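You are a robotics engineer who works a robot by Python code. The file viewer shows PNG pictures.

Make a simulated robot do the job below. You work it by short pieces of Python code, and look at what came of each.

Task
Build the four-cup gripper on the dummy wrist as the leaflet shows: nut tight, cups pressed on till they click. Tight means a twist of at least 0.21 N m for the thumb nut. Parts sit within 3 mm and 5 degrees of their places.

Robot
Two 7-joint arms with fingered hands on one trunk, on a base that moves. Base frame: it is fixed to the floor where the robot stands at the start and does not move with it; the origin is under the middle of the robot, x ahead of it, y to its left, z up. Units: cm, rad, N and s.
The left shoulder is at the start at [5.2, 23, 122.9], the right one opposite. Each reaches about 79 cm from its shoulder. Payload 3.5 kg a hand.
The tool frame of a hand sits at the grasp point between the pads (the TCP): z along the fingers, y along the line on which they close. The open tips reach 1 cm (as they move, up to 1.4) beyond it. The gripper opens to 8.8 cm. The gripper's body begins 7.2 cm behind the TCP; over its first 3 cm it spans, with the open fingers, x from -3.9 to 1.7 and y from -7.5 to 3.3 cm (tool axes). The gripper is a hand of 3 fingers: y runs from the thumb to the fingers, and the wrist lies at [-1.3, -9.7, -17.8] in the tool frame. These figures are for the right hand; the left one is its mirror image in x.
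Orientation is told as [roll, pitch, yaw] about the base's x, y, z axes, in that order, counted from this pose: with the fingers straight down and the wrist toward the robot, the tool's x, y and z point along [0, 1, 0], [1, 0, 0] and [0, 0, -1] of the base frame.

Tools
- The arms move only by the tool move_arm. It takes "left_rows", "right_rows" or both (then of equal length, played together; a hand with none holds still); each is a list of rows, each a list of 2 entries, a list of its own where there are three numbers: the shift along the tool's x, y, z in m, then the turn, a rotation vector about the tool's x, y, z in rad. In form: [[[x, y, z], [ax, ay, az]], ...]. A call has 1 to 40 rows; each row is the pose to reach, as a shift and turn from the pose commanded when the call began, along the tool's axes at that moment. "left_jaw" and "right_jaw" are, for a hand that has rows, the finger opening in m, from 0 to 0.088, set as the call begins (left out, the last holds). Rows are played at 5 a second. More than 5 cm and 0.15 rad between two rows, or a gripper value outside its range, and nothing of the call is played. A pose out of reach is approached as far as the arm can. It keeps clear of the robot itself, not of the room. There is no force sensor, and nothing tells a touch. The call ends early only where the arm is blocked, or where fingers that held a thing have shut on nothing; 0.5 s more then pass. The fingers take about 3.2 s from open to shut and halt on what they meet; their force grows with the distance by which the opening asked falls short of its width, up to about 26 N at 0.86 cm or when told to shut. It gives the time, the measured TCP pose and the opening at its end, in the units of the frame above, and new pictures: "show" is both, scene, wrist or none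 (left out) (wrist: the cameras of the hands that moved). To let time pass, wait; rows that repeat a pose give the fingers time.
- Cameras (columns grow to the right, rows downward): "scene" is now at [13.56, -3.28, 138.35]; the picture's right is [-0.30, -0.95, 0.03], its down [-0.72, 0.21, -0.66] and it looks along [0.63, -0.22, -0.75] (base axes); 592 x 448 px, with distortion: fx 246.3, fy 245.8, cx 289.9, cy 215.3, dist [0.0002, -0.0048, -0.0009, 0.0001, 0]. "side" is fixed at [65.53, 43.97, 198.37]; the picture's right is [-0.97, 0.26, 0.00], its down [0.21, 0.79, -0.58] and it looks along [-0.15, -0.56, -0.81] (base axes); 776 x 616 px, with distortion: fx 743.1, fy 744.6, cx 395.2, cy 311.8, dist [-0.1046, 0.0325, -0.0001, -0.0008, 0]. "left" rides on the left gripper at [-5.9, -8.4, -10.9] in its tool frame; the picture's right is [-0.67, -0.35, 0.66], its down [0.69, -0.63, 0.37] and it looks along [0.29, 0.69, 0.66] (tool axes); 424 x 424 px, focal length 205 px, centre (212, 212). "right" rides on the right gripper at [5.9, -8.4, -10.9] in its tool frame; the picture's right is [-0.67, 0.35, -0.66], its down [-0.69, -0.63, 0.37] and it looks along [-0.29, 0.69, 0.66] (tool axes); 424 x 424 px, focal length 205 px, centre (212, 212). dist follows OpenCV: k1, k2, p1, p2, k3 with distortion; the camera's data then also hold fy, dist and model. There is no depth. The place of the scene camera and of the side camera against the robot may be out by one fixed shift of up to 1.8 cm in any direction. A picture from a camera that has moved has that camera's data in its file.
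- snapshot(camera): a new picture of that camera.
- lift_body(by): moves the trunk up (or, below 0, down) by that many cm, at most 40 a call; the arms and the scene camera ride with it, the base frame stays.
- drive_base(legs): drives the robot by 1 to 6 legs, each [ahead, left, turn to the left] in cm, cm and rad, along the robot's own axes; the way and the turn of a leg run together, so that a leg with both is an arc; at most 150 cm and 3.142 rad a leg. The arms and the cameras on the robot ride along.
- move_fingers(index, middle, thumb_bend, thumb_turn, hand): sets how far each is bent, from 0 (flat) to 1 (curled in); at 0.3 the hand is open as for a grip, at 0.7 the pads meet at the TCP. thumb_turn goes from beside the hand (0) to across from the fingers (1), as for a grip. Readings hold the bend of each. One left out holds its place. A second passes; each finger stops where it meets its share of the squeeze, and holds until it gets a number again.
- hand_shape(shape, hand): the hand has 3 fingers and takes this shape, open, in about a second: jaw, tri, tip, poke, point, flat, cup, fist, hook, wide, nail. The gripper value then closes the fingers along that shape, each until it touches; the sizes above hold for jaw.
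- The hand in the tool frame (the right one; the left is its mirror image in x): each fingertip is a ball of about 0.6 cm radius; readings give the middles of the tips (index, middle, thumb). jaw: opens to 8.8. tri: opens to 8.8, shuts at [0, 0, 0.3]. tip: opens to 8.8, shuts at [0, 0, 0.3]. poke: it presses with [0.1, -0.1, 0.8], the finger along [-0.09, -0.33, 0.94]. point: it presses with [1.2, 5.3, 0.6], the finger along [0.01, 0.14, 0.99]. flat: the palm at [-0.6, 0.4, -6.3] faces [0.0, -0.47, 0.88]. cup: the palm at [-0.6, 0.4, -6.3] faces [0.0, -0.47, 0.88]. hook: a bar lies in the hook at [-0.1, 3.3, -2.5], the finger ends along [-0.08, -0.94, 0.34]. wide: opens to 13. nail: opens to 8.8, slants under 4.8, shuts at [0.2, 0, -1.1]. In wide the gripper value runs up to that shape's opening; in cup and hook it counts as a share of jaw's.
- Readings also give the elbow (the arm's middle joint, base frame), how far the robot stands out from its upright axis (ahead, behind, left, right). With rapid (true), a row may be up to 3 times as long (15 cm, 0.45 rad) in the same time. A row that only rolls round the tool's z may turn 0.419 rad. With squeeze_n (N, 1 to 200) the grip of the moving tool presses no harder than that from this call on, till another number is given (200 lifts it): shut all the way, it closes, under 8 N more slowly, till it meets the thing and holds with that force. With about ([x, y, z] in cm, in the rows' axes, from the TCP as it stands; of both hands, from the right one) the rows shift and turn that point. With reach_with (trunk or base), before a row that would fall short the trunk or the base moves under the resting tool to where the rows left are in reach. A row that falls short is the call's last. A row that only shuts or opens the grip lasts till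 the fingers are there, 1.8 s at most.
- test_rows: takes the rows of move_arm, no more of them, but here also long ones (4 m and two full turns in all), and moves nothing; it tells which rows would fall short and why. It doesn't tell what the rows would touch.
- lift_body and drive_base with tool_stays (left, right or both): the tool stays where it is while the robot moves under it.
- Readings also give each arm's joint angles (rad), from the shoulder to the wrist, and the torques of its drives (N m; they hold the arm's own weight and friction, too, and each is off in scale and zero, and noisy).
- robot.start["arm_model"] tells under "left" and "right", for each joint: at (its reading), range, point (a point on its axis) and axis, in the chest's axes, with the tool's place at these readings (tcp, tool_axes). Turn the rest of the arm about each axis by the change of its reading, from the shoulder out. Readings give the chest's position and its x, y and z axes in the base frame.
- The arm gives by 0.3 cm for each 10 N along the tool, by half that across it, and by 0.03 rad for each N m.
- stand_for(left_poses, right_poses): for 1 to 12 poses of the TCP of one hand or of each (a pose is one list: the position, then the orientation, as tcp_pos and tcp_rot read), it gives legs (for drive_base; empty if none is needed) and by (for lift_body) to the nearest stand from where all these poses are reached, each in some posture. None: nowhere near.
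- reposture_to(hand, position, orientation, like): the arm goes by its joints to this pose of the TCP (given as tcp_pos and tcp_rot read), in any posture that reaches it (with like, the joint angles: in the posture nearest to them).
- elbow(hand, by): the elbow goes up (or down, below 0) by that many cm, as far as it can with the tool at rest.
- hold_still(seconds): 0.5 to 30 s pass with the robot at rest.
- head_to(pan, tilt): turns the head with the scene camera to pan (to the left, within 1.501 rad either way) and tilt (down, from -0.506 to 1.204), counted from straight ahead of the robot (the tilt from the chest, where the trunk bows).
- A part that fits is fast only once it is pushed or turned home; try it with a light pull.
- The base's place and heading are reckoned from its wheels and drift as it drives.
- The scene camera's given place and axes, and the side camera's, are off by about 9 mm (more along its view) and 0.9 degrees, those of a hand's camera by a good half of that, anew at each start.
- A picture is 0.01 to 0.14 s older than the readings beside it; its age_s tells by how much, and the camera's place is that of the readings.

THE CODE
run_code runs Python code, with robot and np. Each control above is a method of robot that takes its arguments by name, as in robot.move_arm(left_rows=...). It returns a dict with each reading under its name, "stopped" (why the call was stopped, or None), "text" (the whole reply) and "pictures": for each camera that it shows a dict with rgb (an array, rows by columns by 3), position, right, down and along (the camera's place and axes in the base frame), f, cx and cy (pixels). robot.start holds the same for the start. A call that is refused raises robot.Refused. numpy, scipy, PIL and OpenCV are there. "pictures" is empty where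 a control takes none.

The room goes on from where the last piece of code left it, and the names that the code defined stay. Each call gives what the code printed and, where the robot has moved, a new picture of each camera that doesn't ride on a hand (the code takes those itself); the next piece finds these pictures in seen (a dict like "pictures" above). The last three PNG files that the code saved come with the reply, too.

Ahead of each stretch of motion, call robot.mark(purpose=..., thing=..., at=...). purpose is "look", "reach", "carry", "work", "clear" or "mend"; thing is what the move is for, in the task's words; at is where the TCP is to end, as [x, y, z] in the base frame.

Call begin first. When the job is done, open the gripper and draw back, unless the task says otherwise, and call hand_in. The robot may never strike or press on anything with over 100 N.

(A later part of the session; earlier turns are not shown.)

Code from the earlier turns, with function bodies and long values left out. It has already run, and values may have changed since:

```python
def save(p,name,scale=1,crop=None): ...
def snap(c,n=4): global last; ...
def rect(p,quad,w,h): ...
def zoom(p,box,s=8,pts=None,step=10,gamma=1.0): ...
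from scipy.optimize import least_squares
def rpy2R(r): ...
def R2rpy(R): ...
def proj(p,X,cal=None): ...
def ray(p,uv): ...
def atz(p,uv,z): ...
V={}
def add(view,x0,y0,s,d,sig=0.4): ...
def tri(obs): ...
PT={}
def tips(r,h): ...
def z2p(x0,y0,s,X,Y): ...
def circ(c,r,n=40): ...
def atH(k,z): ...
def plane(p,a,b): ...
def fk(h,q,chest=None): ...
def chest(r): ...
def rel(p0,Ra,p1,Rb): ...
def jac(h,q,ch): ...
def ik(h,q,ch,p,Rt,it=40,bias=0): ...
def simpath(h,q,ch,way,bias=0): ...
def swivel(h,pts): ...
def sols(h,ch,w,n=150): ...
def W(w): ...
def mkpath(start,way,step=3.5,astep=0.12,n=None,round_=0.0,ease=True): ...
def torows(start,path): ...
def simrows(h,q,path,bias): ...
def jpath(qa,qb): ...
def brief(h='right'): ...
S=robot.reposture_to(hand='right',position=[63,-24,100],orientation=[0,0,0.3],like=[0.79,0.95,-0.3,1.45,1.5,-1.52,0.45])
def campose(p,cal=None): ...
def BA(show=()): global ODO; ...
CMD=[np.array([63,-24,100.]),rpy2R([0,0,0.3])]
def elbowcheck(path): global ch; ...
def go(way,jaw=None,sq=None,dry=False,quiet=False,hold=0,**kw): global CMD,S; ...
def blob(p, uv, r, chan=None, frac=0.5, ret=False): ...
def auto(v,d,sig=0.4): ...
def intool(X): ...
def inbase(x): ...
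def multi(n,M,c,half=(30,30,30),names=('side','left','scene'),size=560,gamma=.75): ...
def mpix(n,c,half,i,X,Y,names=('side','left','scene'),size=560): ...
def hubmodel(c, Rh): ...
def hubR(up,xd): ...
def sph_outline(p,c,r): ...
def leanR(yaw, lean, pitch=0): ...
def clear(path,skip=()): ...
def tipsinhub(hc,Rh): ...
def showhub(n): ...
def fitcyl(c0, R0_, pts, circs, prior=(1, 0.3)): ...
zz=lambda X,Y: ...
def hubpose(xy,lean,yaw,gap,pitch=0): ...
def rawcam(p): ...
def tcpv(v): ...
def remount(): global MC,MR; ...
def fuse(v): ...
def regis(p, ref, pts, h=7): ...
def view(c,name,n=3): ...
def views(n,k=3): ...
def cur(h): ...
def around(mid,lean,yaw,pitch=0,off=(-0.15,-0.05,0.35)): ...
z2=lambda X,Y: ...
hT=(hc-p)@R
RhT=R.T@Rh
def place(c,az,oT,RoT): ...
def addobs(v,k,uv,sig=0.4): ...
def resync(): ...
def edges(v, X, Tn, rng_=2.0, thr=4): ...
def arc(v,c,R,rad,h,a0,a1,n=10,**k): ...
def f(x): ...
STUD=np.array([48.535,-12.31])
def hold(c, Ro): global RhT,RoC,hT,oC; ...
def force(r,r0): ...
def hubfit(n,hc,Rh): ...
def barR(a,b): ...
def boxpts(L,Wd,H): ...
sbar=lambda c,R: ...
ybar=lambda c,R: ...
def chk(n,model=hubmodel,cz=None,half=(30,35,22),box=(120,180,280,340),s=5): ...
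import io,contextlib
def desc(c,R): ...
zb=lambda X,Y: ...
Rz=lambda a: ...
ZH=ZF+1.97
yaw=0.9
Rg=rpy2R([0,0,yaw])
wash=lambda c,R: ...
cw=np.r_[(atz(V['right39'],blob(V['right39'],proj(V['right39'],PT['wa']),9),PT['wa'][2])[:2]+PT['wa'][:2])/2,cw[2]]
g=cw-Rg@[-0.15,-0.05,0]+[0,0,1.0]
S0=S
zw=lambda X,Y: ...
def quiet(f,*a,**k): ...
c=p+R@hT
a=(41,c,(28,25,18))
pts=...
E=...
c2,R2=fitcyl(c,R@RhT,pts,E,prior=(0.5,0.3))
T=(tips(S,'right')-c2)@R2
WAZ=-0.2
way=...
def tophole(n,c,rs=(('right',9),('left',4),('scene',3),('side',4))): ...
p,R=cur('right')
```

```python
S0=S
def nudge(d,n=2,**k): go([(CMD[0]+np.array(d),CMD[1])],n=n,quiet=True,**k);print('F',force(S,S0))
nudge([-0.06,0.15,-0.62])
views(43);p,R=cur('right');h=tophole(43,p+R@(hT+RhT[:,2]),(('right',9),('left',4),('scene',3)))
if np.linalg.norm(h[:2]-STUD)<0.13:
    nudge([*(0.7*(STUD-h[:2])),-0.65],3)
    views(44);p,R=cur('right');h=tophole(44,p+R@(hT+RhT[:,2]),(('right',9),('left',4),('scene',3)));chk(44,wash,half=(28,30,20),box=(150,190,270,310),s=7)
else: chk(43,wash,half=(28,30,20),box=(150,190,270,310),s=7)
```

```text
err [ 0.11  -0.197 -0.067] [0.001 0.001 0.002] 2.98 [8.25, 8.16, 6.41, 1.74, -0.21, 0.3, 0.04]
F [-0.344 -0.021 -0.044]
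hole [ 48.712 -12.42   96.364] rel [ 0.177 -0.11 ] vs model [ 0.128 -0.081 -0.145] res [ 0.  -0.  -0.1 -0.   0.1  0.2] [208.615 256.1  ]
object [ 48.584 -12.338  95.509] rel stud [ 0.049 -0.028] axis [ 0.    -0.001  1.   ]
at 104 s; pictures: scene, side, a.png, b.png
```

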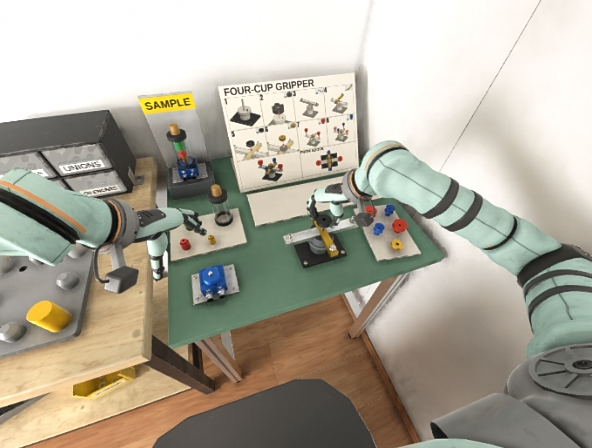

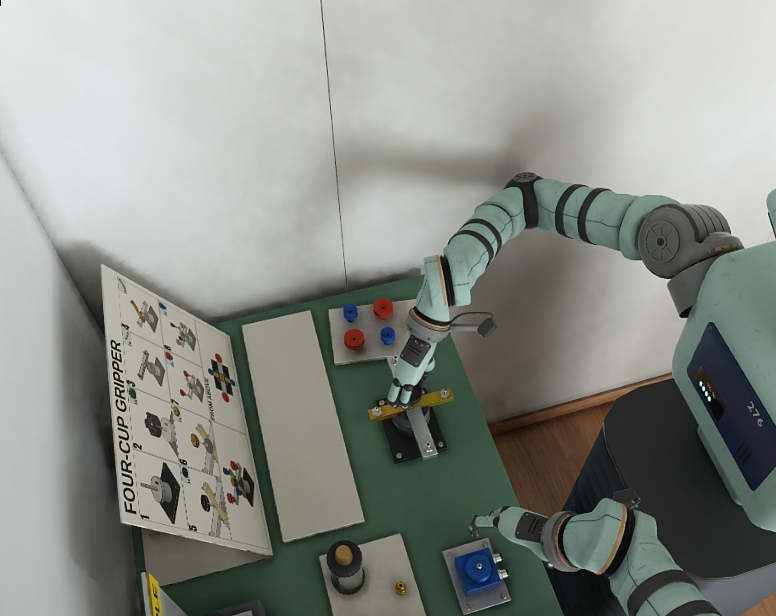

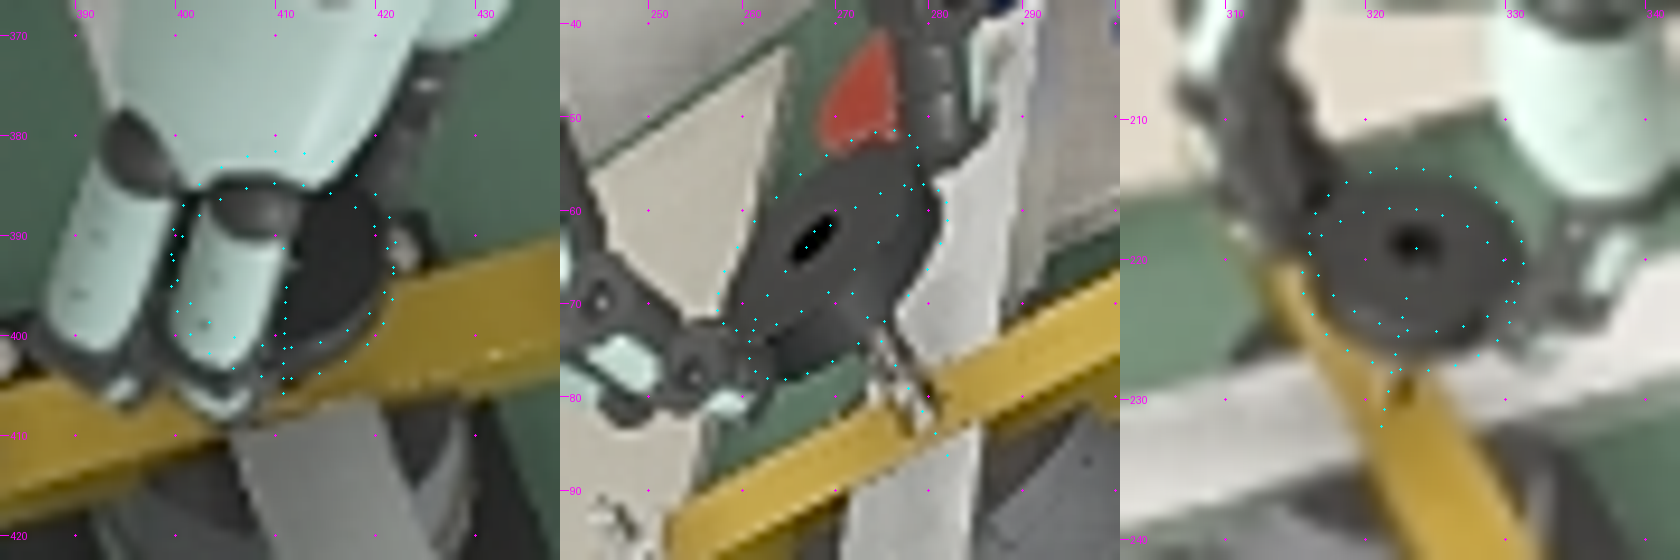

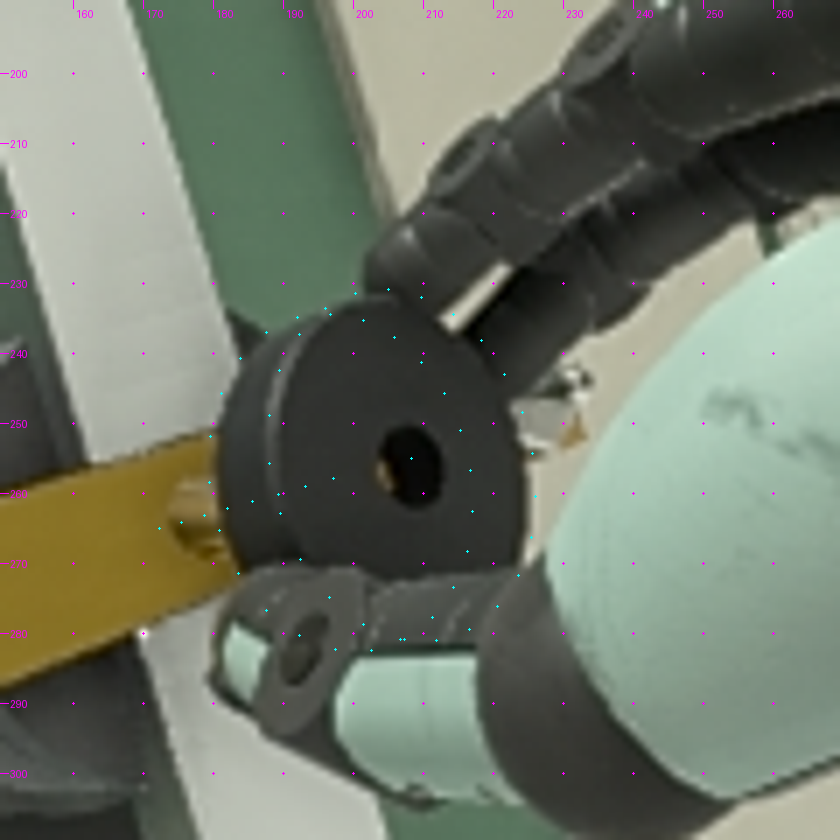

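```python
RS3=(('right',9),('left',4),('scene',3))
nudge([-0.11,0.04,-0.08])
views(44);p,R=cur('right');h=tophole(44,p+R@(hT+RhT[:,2]),RS3)
n_=44
if np.linalg.norm(h[:2]-STUD)<0.12:
    nudge([*(0.5*(STUD-h[:2])),-0.55],3);n_=45
    views(45);p,R=cur('right');h=tophole(45,p+R@(hT+RhT[:,2]),RS3)
chk(n_,wash,half=(28,30,20),box=(150,190,270,310),s=7)
```

```text
err [-0.06  -0.017  0.033] [0.001 0.001 0.002] 2.98 [8.15, 8.71, 6.52, 1.84, -0.23, 0.32, 0.0]
F [-0.247  0.236 -0.514]
hole [ 48.431 -12.274  96.316] rel [-0.104  0.036] vs model [ 0.139 -0.082 -0.155] res [ 0.   0.  -0.1 -0.  -0.1  0.2] [208.612 256.074]
  err [-0.032 -0.089  0.033] [0.001 0.001 0.002] 2.99 [7.87, 7.51, 6.13, 1.99, -0.06, 0.32, 0.06]
F [ 0.239 -0.541  0.477]
hole [ 48.523 -12.234  95.809] rel [-0.012  0.076] vs model [ 0.141 -0.098 -0.143] res [ 0.1 -0.  -0.2  0.   0.2  0.4] [208.778 256.316]
object [ 48.382 -12.134  94.952] rel stud [-0.153  0.176] axis [ 0.001 -0.001  1.   ]
at 106 s; pictures: scene, side, a.png, b.png
```

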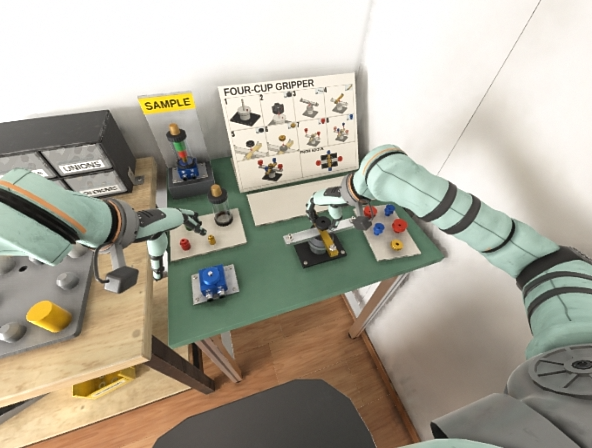

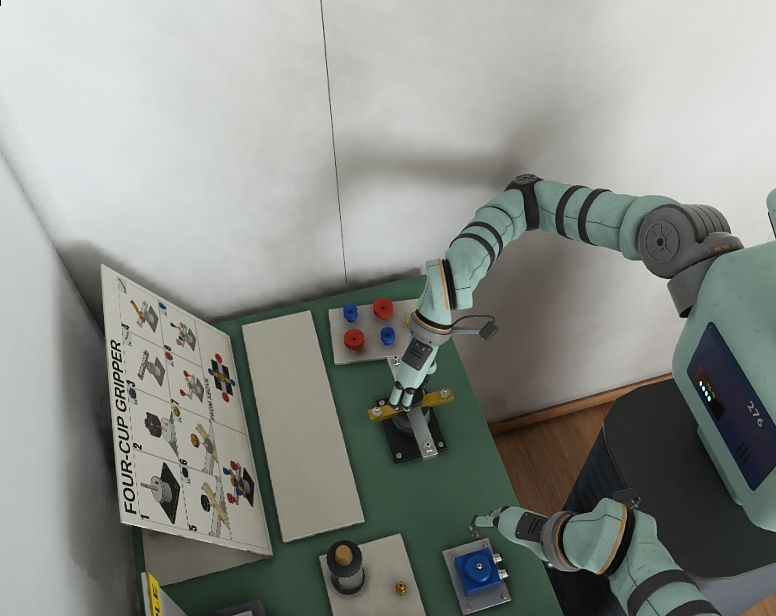

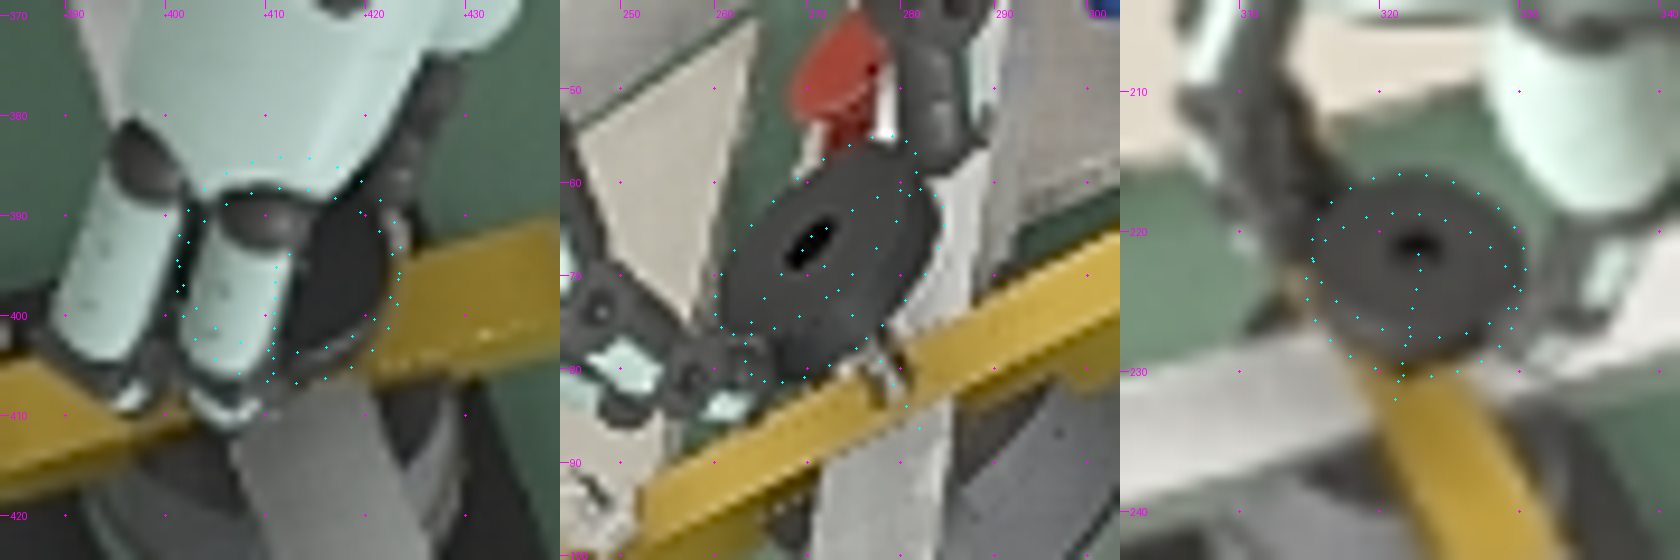

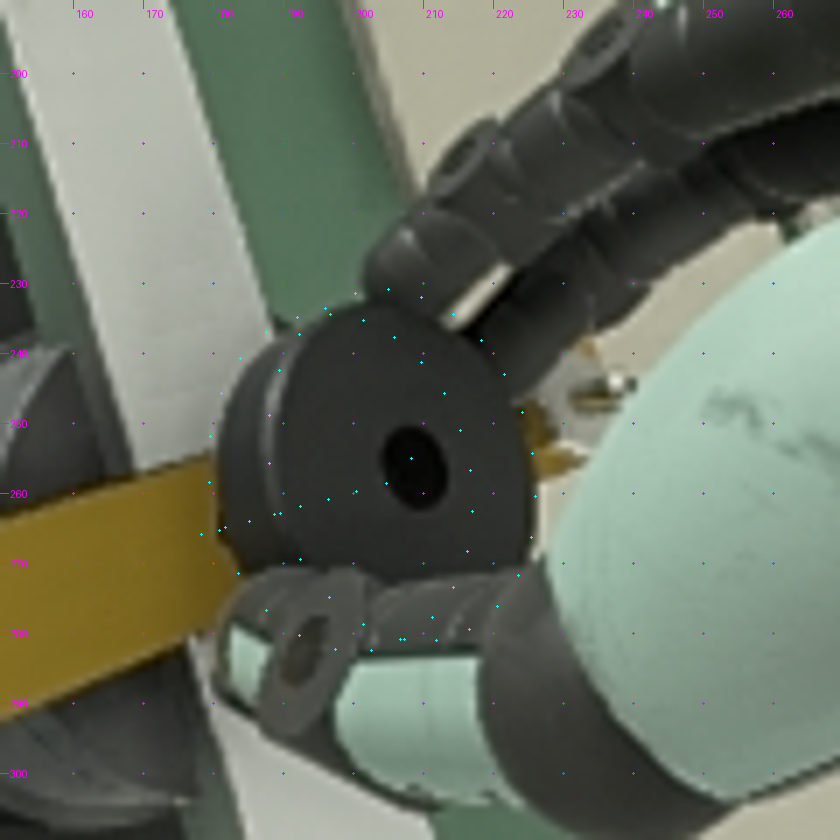

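```python
nudge([0.0,-0.08,-1.68],5)
views(46);chk(46,wash,half=(28,30,20),box=(150,190,270,310),s=7)
```

```text
err [-0.012  0.081 -0.077] [0.001 0.001 0.002] 3.04 [8.03, 7.99, 6.06, 1.72, -0.17, 0.12, 0.05]
F [0.505 0.498 0.466]
object [ 48.354 -12.144  93.199] rel stud [-0.181  0.166] axis [ 0.    -0.001  1.   ]
at 107 s; pictures: scene, side, a.png, b.png
```

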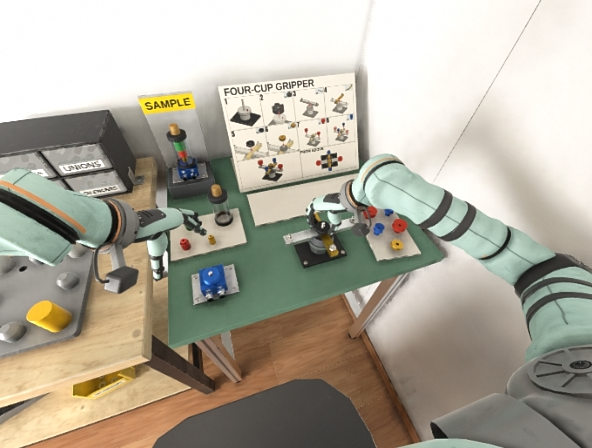

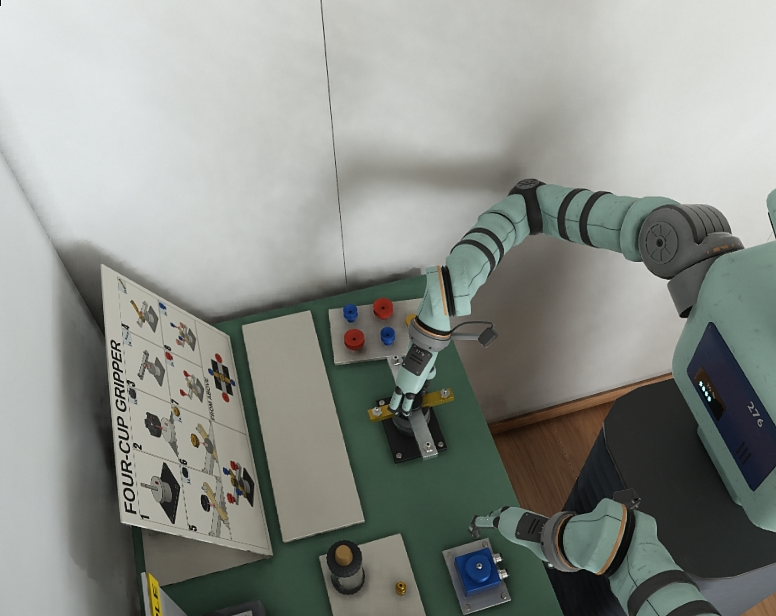

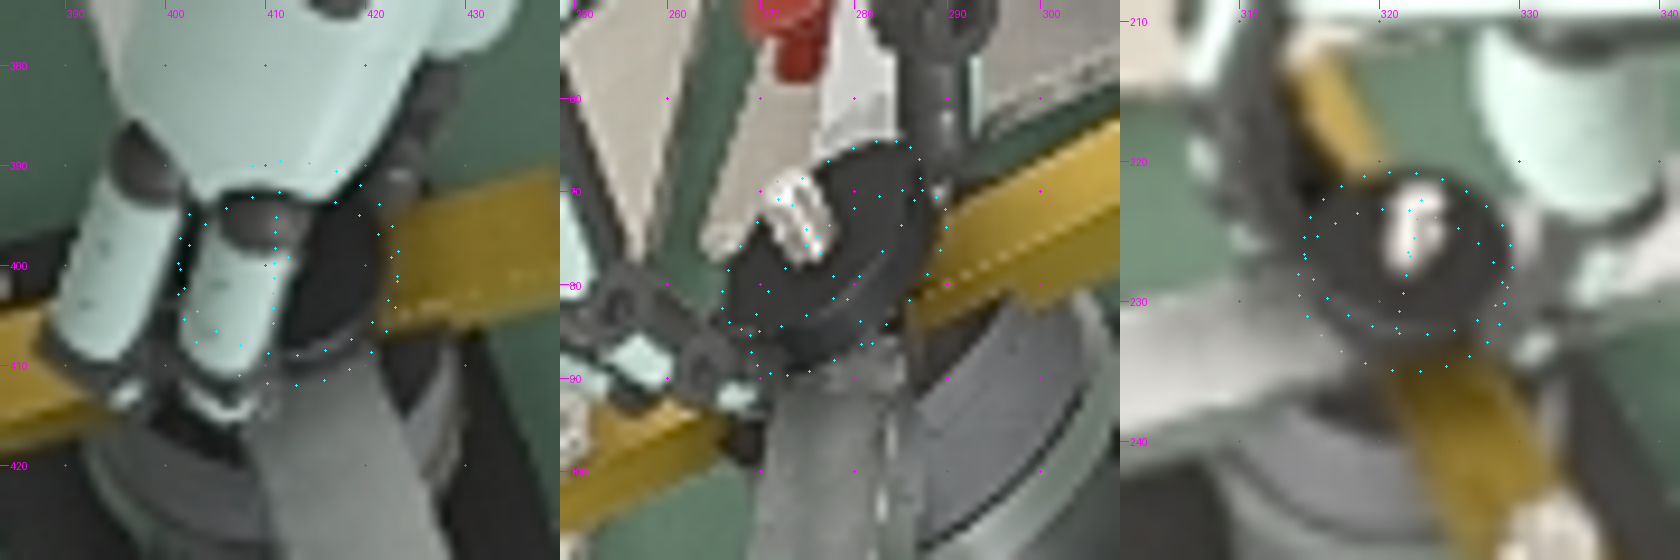

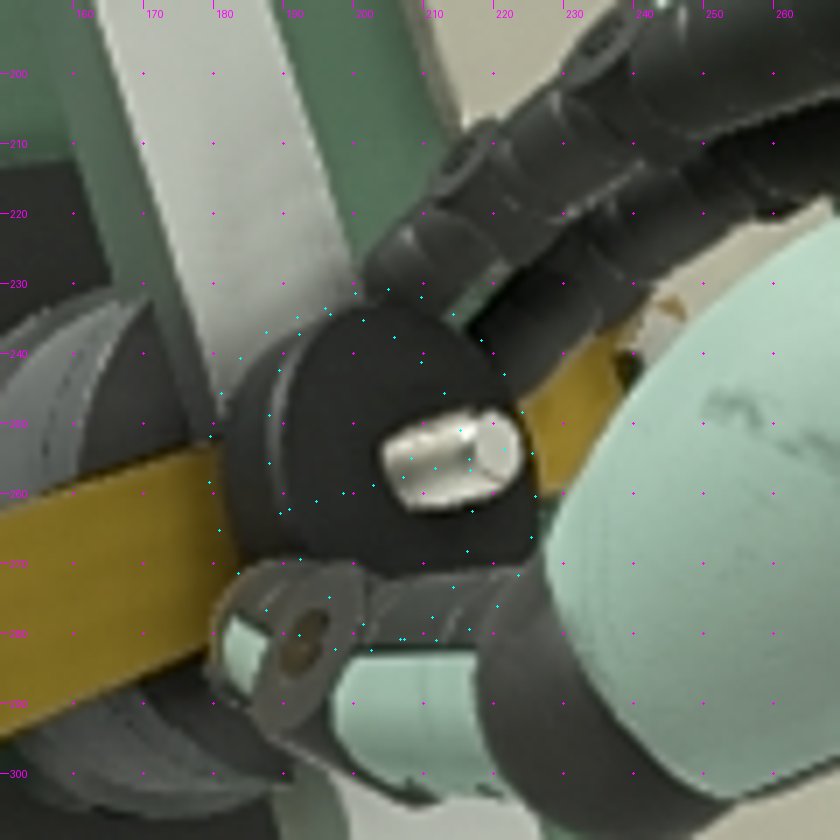

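```python
robot.mark(purpose="clear",thing="washer",at=list(CMD[0]))
go([tuple(CMD)],jaw=4.8)
def lowered(q,dz):
    ch=chest(S);p,R,pts,ax=fk('right',q,ch);z1=pts[3,2]+dz;q=np.array(q,float)
    for i in range(300):
        pos,Rr,pts,J=jac('right',q,ch);nv=np.linalg.svd(J)[2][-1]
        d=fk('right',q+0.01*nv,ch)[2][3,2]-pts[3,2]
        if abs(pts[3,2]-z1)<0.2:break
        q,_,_=ik('right',q+0.01*nv*np.sign(d*(z1-pts[3,2])),ch,p,R)
    return q
ch=chest(S)
way=[[48.4,-12.2,97.5,0.65],[43,-25,97,0.3],[42.7,-31.5,87,0.2],[44,-24,97,0.8],[48.5,-12.3,96.5,1.8],[48.5,-12.3,96,0.5],[48.5,-12.3,96,-0.5],[48.5,-12.3,96,-1.0],[48.5,-12.3,96,-1.3],[48.5,-12.3,96,1.8],[48.5,-12.3,96,-1],[48,-25,98,0],[47.5,-35,88,0],[53.5,-35.6,88,0],[48.9,-20.5,97,0],[48.1,-4,97,0.3],[42.9,-12.5,97,0.6]]
for dz in[-5,-8]:
    print(dz);simpath('right',lowered(S['right_joint angles'],dz),ch,way,0)
zoom(V['left3'],(260,0,360,70),13).save('a.png')
```

```text
stopped None | t 108.8 pos [48.17, -11.95, 94.21] rot [-0.021, 0.031, 0.675] open 4.59 tips [[0.5, 2.97, 0.39], [-0.96, 2.98, 0.36], [-0.01, -2.93, 0.27]]
  q [0.473, 1.018, -0.374, 2.101, 1.475, -1.473, 0.56] tau [8.2, 8.03, 6.24, 1.87, -0.19, 0.23, 0.03] elbow [20.43, -36.9, 105.91] chest [3.75, 11.09, 120.21] out [49.8, 25.1, 45.8, 55.7]
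  !! right joints allow a turn about the tool's z of: [1.222, -4.712]
  err [-0.022  0.061 -0.067] [0.001 0.001 0.002] 4.59 
-5
[48.4, -12.2, 97.5, 0.65] [ 0.44  0.85 -0.16  2.11  1.56 -1.73  0.59] err 0.000 elbow [ 21. -34. 102.] ymin -34 zmin 102
[43, -25, 97, 0.3] [ 0.01  0.98  0.24  2.21  1.55 -1.65  0.63] err 0.000 elbow [  9. -38. 104.] ymin -38 zmin 103
[42.7, -31.5, 87, 0.2] [-0.11  0.76  0.28  1.97  1.33 -1.44  0.27] err 0.000 elbow [  5. -34.  99.] ymin -37 zmin 99
[44, -24, 97, 0.8] [ 0.12  1.02  0.18  2.02  1.9  -1.65  0.08] err 0.000 elbow [ 12. -39. 105.] ymin -39 zmin 99
[48.5, -12.3, 96.5, 1.8] [ 0.71  0.86 -0.33  1.63  2.36 -2.09 -0.44] err 0.000 elbow [ 27. -32. 106.] ymin -38 zmin 105
[48.5, -12.3, 96, 0.5] [ 0.42  0.87 -0.22  2.14  1.42 -1.68  0.75] err 0.000 elbow [ 20. -34. 102.] ymin -35 zmin 102
[48.5, -12.3, 96, -0.5] [ 0.57  0.7  -0.45  2.2   1.37 -2.59  2.27] err 0.000 elbow [ 24. -30. 101.] ymin -34 zmin 101
[48.5, -12.3, 96, -1.0] [ 1.63  1.05 -1.73  2.1   1.74 -1.98  3.  ] err 0.104 elbow [ 34. -30. 126.] ymin -32 zmin 101
[48.5, -12.3, 96, -1.3] [ 2.27  0.56 -2.57  1.96  2.01 -1.11  3.  ] err 0.105 elbow [ 35. -13. 139.] ymin -25 zmin 132
[48.5, -12.3, 96, 1.8] [ 1.97  1.1  -2.42  1.64 -0.38  0.97  0.93] err 0.077 elbow [ 32. -29. 133.] ymin -32 zmin 133
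[48.5, -12.3, 96, -1] [ 2.16  0.79 -2.41  2.08  1.68 -1.3   3.  ] err 0.075 elbow [ 35. -20. 137.] ymin -32 zmin 133
[48, -25, 98, 0] [ 2.18  1.61 -2.57  2.15  0.96 -0.62  1.54] err 0.000 elbow [ 19. -38. 134.] ymin -38 zmin 134
[47.5, -35, 88, 0] [ 1.63  1.61 -2.34  1.83  0.43 -0.26  1.68] err 0.000 elbow [ 20. -40. 128.] ymin -41 zmin 128
[53.5, -35.6, 88, 0] [ 1.68  1.41 -2.42  1.6   0.53 -0.11  1.67] err 0.000 elbow [ 25. -37. 128.] ymin -40 zmin 128
[48.9, -20.5, 97, 0] [ 2.12  1.44 -2.51  2.18  0.84 -0.68  1.84] err 0.000 elbow [ 24. -36. 135.] ymin -38 zmin 129
[48.1, -4, 97, 0.3] [ 2.05  1.05 -2.27  2.23  0.85 -0.8   2.04] err 0.000 elbow [ 32. -27. 135.] ymin -35 zmin 135
[42.9, -12.5, 97, 0.6] [ 2.17  1.42 -2.57  2.34  0.61 -0.4   1.48] err 0.000 elbow [ 24. -35. 135.] ymin -35 zmin 135
-8
[48.4, -12.2, 97.5, 0.65] [ 0.43  0.71 -0.06  2.11  1.57 -1.91  0.59] err 0.000 elbow [ 21. -31.  99.] ymin -31 zmin 99
[43, -25, 97, 0.3] [ 0.07  0.81  0.31  2.21  1.57 -1.86  0.63] err 0.000 elbow [ 10. -35. 100.] ymin -35 zmin 99
[42.7, -31.5, 87, 0.2] [-0.05  0.58  0.39  1.97  1.32 -1.63  0.21] err 0.000 elbow [  7. -30.  95.] ymin -35 zmin 95
[44, -24, 97, 0.8] [ 0.16  0.87  0.26  2.02  1.9  -1.86  0.14] err 0.000 elbow [ 13. -36. 101.] ymin -36 zmin 96
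[48.5, -12.3, 96.5, 1.8] [ 0.68  0.77 -0.24  1.63  2.37 -2.23 -0.35] err 0.000 elbow [ 27. -31. 104.] ymin -36 zmin 102
[48.5, -12.3, 96, 0.5] [ 0.39  0.72 -0.11  2.14  1.42 -1.85  0.72] err 0.000 elbow [ 20. -31.  99.] ymin -32 zmin 99
[48.5, -12.3, 96, -0.5] [ 0.48  0.46 -0.27  2.2   1.23 -2.72  2.08] err 0.000 elbow [ 23. -24.  96.] ymin -31 zmin 96
[48.5, -12.3, 96, -1.0] [ 0.5  -0.09 -0.05  2.06  0.55 -2.86  2.02] err 0.007 elbow [22. -9. 94.] ymin -21 zmin 93
[48.5, -12.3, 96, -1.3] [ 0.57 -0.23  0.05  1.94  0.29 -2.86  2.15] err 0.000 elbow [23. -4. 95.] ymin -7 zmin 94
[48.5, -12.3, 96, 1.8] [ 0.66  0.67 -0.13  1.63  2.38 -2.41 -0.25] err 0.000 elbow [ 27. -29. 102.] ymin -29 zmin 93
[48.5, -12.3, 96, -1] [ 0.5  -0.09 -0.05  2.06  0.55 -2.86  2.02] err 0.000 elbow [22. -9. 94.] ymin -29 zmin 93
[48, -25, 98, 0] [ 0.31  0.56  0.29  2.14  1.36 -2.2   0.92] err 0.000 elbow [ 17. -29.  96.] ymin -29 zmin 93
[47.5, -35, 88, 0] [ 0.16  0.5   0.47  1.82  1.16 -1.74  0.3 ] err 0.000 elbow [ 13. -28.  94.] ymin -36 zmin 94
[53.5, -35.6, 88, 0] [ 0.34  0.52  0.42  1.59  1.08 -1.66  0.24] err 0.000 elbow [ 18. -28.  96.] ymin -37 zmin 95
[48.9, -20.5, 97, 0] [ 0.36  0.39  0.23  2.16  1.24 -2.29  0.96] err 0.000 elbow [ 19. -24.  94.] ymin -35 zmin 94
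[48.1, -4, 97, 0.3] [ 0.47  0.21 -0.14  2.21  1.17 -2.36  1.05] err 0.000 elbow [ 22. -17.  94.] ymin -23 zmin 94
[42.9, -12.5, 97, 0.6] [ 0.28  0.41  0.15  2.32  1.64 -2.34  0.73] err 0.000 elbow [ 17. -25.  94.] ymin -25 zmin 93
at 109 s; pictures: scene, side, a.png
```

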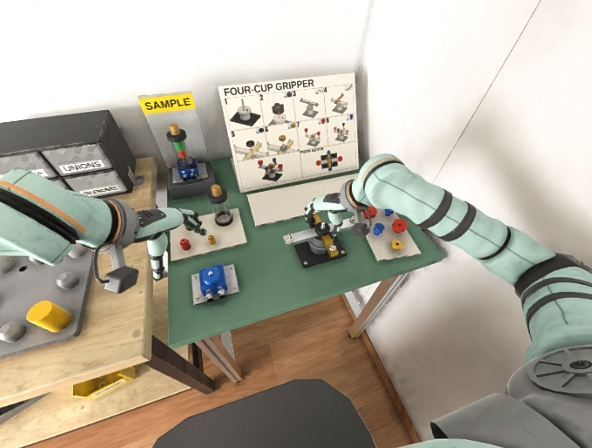

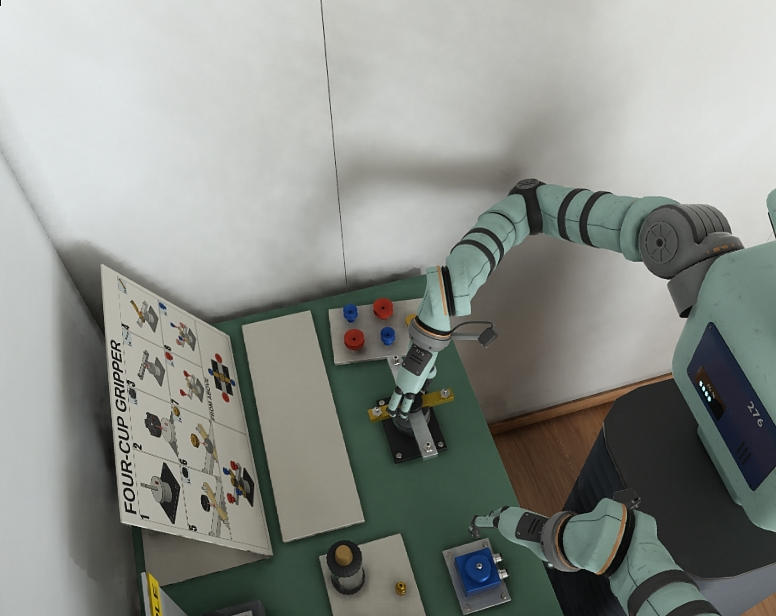

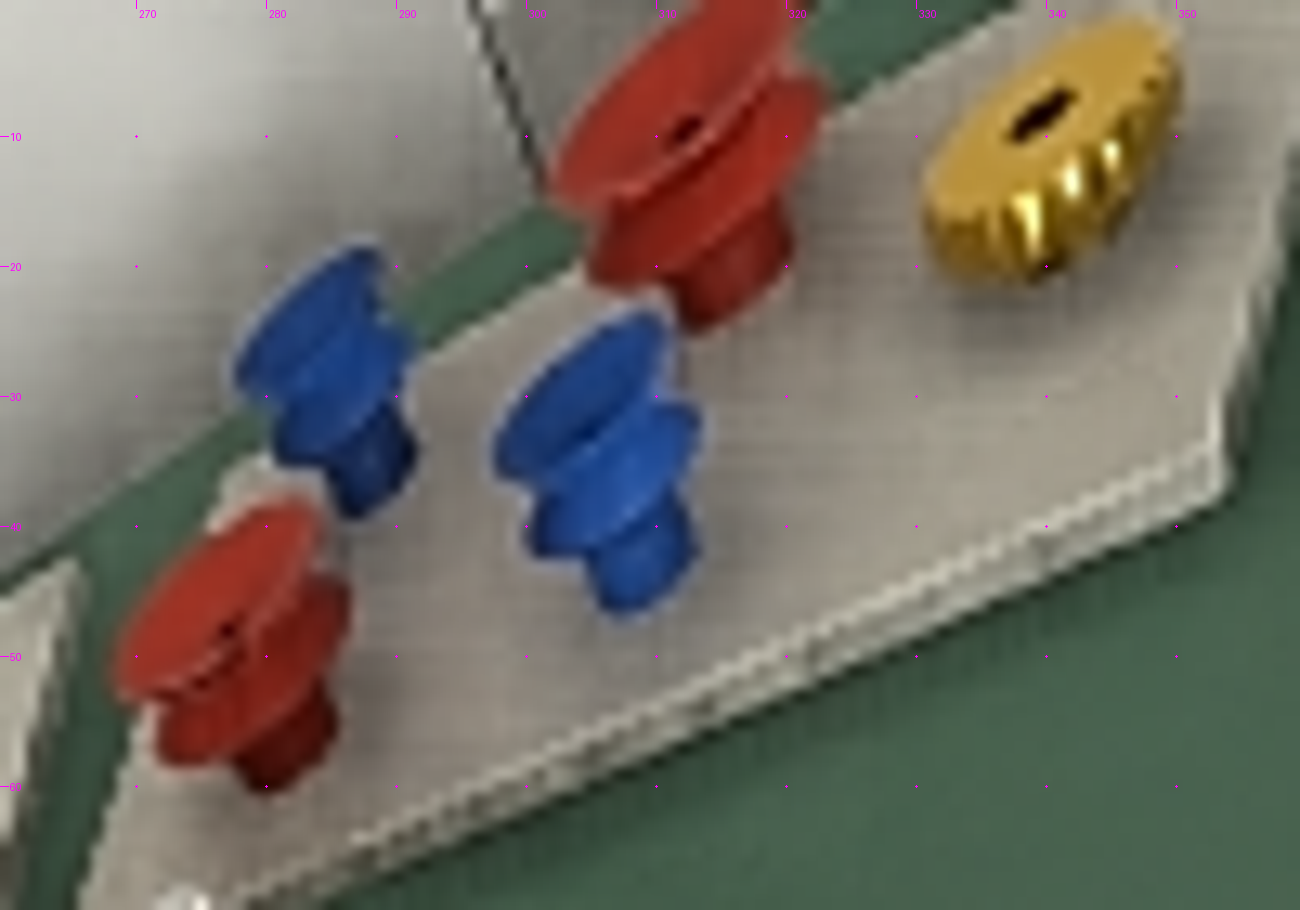

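```python
cn=PT['nut']-[0,0,1.6];yaw=0.25;Rg=rpy2R([0,0,yaw]);g=cn-Rg@[-0.15,-0.05,0]+[0,0,1.38]
robot.mark(purpose="reach",thing="thumb nut",at=list(g))
S=robot.elbow(hand='right',by=-8);brief()
print('cmd drift',cur('right')[0]-CMD[0])
way=[[48.2,-12.1,97.6,0.65],[45,-19,97.8,0.5],[42.8,-29,94.5,0.3],[g[0],g[1],90.3,yaw]]
pth=mkpath(tuple(CMD),way,round_=.7,step=3);o=elbowcheck(pth);clear(pth);go(way,dry=True,round_=.7,step=3)
if o[:,0].min()>-37:
    go(way,round_=.7,step=3);views(47)
    nutm=lambda c,R:c+np.r_[circ([0,0,0.6],1.45,24),circ([0,0,1.6],1.45,24),[[0,0,1.6]]]@R.T
    zoom(V['right47'],(100,110,320,330),4.5,proj(V['right47'],np.r_[nutm(cn,np.eye(3)),tips(S,'right'),[PT[k] for k in['R1','R2','B1','B2']]]),gamma=.8).save('b.png')
    multi(47,wash(np.r_[STUD,ZH+1.36],np.eye(3)),[*STUD,94],(30,30,20)).save('a.png')
```

```text
stopped None | t 109.9 pos [48.17, -11.92, 94.2] rot [-0.019, 0.03, 0.674] open 4.62 tips [[0.5, 2.97, 0.39], [-0.96, 2.98, 0.36], [-0.01, -2.93, 0.27]]
  q [0.38, 0.642, -0.079, 2.096, 1.494, -1.913, 0.518] tau [8.62, 7.06, 4.29, 3.18, -0.18, 0.17, 0.06] elbow [19.84, -30.05, 97.64] chest [3.78, 11.11, 120.17] out [49.8, 25.1, 45.8, 48.4]
cmd drift [-0.022  0.091 -0.077]
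elbow y min -34.0 (worst -43.1) wrist y -35.0 elbow z 96.1 swivel end 37 err 0.000 q [-0.01  0.63  0.43  2.01  1.44 -1.75  0.27]
{'yB': (3.1, 11)}
elbow y min -34.0 (worst -43.1) wrist y -35.0 elbow z 96.1 swivel end 37 err 0.000 q [-0.01  0.63  0.43  2.01  1.44 -1.75  0.27]
12 every row is in reach
stopped None | t 112.9 pos [42.76, -31.42, 90.29] rot [0.002, 0.004, 0.256] open 4.62 tips [[0.5, 2.97, 0.39], [-0.96, 2.98, 0.36], [-0.01, -2.93, 0.27]]
  q [-0.017, 0.639, 0.424, 2.023, 1.452, -1.754, 0.279] tau [4.44, 9.19, 4.28, 3.12, -0.09, 0.33, 0.06] elbow [7.43, -31.92, 96.35] chest [3.68, 11.06, 120.24] out [44.8, 25.1, 45.7, 52.2]
  !! right joints allow a turn about the tool's z of: [3.491, -4.538]
  err [ 0.052 -0.064 -0.01 ] [0.001 0.004 0.006] 4.62
at 113 s; pictures: scene, side, b.png, a.png
```

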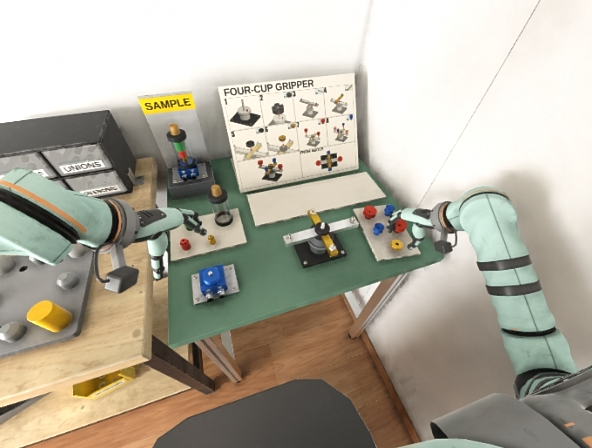

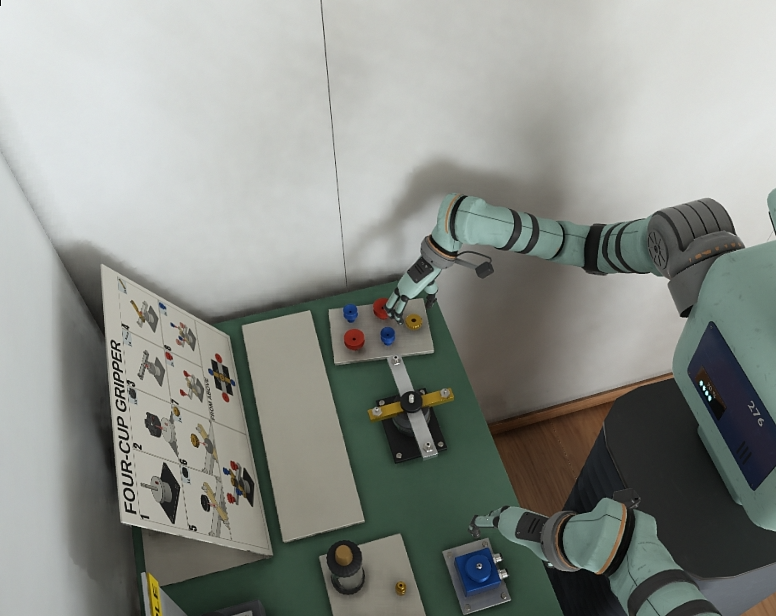

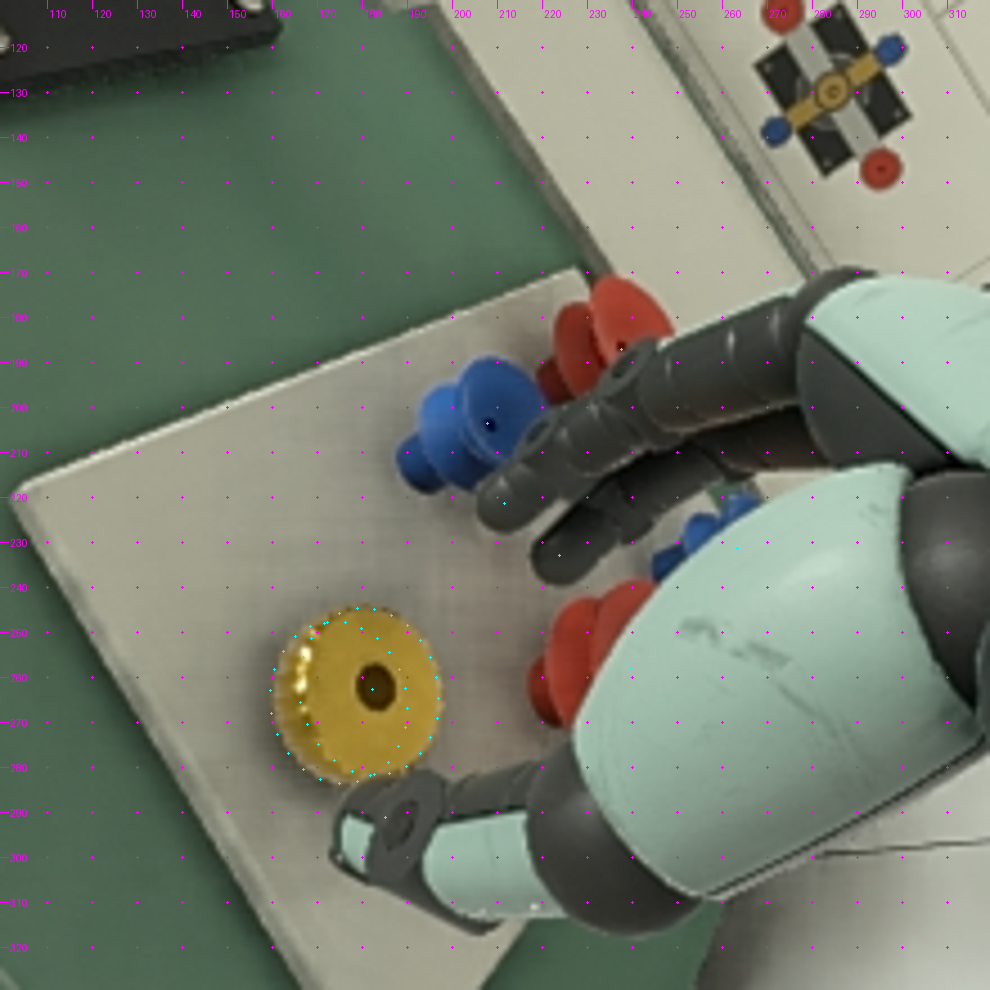

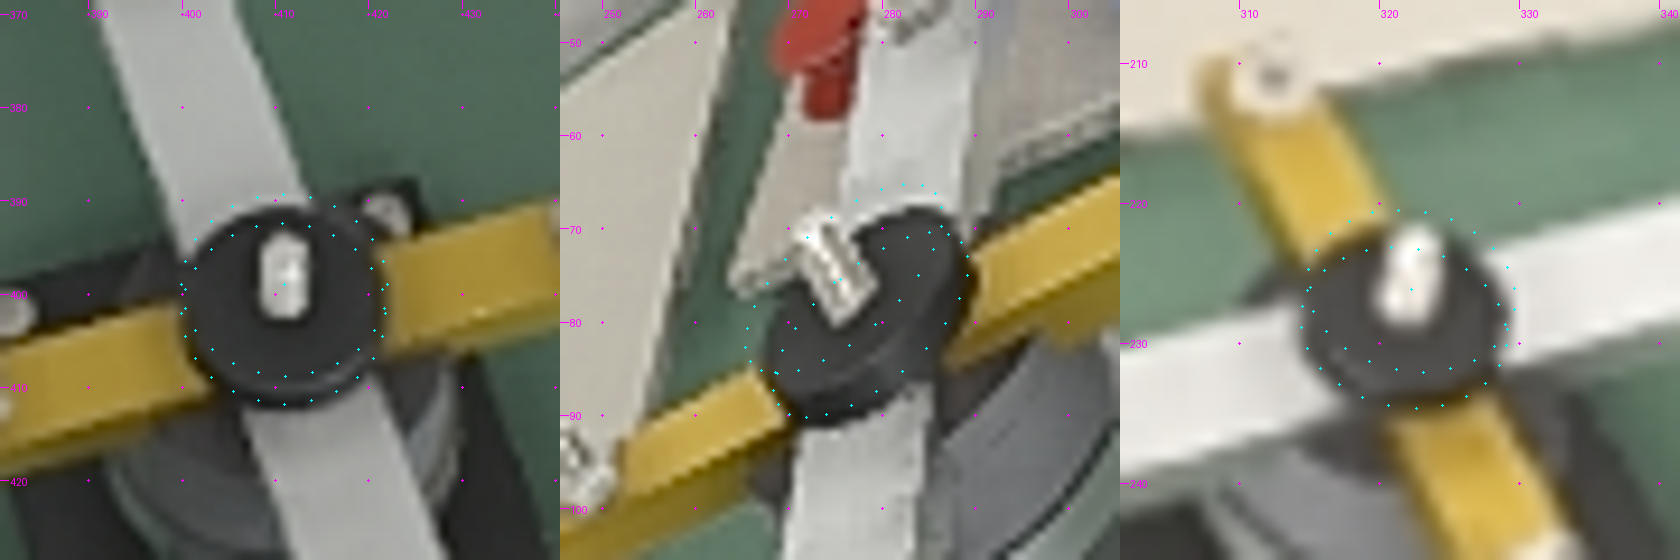

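```python
auto('right47',dict(nut=8,B1=3))
S0=S
go([[g[0]-0.03,g[1]+0.04,87.17,yaw]],step=1.0,quiet=True);print('F',force(S,S0),'in tool',intool(cn+[0,0,1.1]))
go([tuple(CMD)],jaw=1.9,sq=7)
view('right','right48');hold(cn,np.eye(3));T=tips(S,'right')-cn;print('tips r',np.hypot(T[:,0],T[:,1]),'h',T[:,2])
robot.mark(purpose="carry",thing="thumb nut",at=[*STUD,96.7])
if 2.3<S['right_opening']<3.3: go([(CMD[0]+[0,0,1.2],CMD[1])],n=3,quiet=True)
views(49);chk(49,nutm,half=(28,25,18),box=(150,190,270,310),s=7)
p,R=cur('right');u=proj(V['right49'],p+R@(hT+1.6*RhT[:,2]));print(u,blob(V['right48'],u,9),blob(V['right49'],u,9))
```

```text
nut [ 0.71  -0.381] hole radius 0.407
B1 [0.639 0.487] hole radius 0.154
  err [ 0.062 -0.024 -0.07 ] [0.001 0.004 0.006] 4.62 [3.46, 8.51, 4.13, 4.07, -0.05, 0.29, 0.05]
F [ 1.309 -0.301 -0.992] in tool [-0.158 -0.085  0.235]
stopped None | t 115.1 pos [42.73, -31.35, 87.12] rot [0.002, 0.004, 0.256] open 2.46 tips [[0.58, 1.85, 0.32], [-0.99, 1.95, 0.33], [0.03, -1.82, 0.21]]
  q [-0.028, 0.562, 0.414, 1.976, 1.368, -1.695, 0.176] tau [3.83, 8.53, 4.23, 3.81, -0.02, 0.27, 0.01] elbow [7.26, -29.81, 94.85] chest [3.7, 11.06, 120.21] out [44.9, 25.1, 45.7, 51.9]
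  !! right joints allow a turn about the tool's z of: [3.491, -4.363]
  err [ 0.052 -0.034 -0.05 ] [0.001 0.004 0.006] 2.46 
tips r [2.057 2.19  1.756] h [1.029 1.016 1.153]
  err [ 0.012 -0.154  0.05 ] [0.001 0.004 0.006] 2.45 [4.22, 9.03, 4.49, 3.49, 0.04, 0.32, 0.0]
object [ 42.602 -31.606  87.058] rel stud [ -5.933 -19.296] axis [ 0.001 -0.001  1.   ]
[208.539 254.717] [210.792 252.502] [210.881 253.337]
at 116 s; pictures: scene, side, a.png, b.png
```

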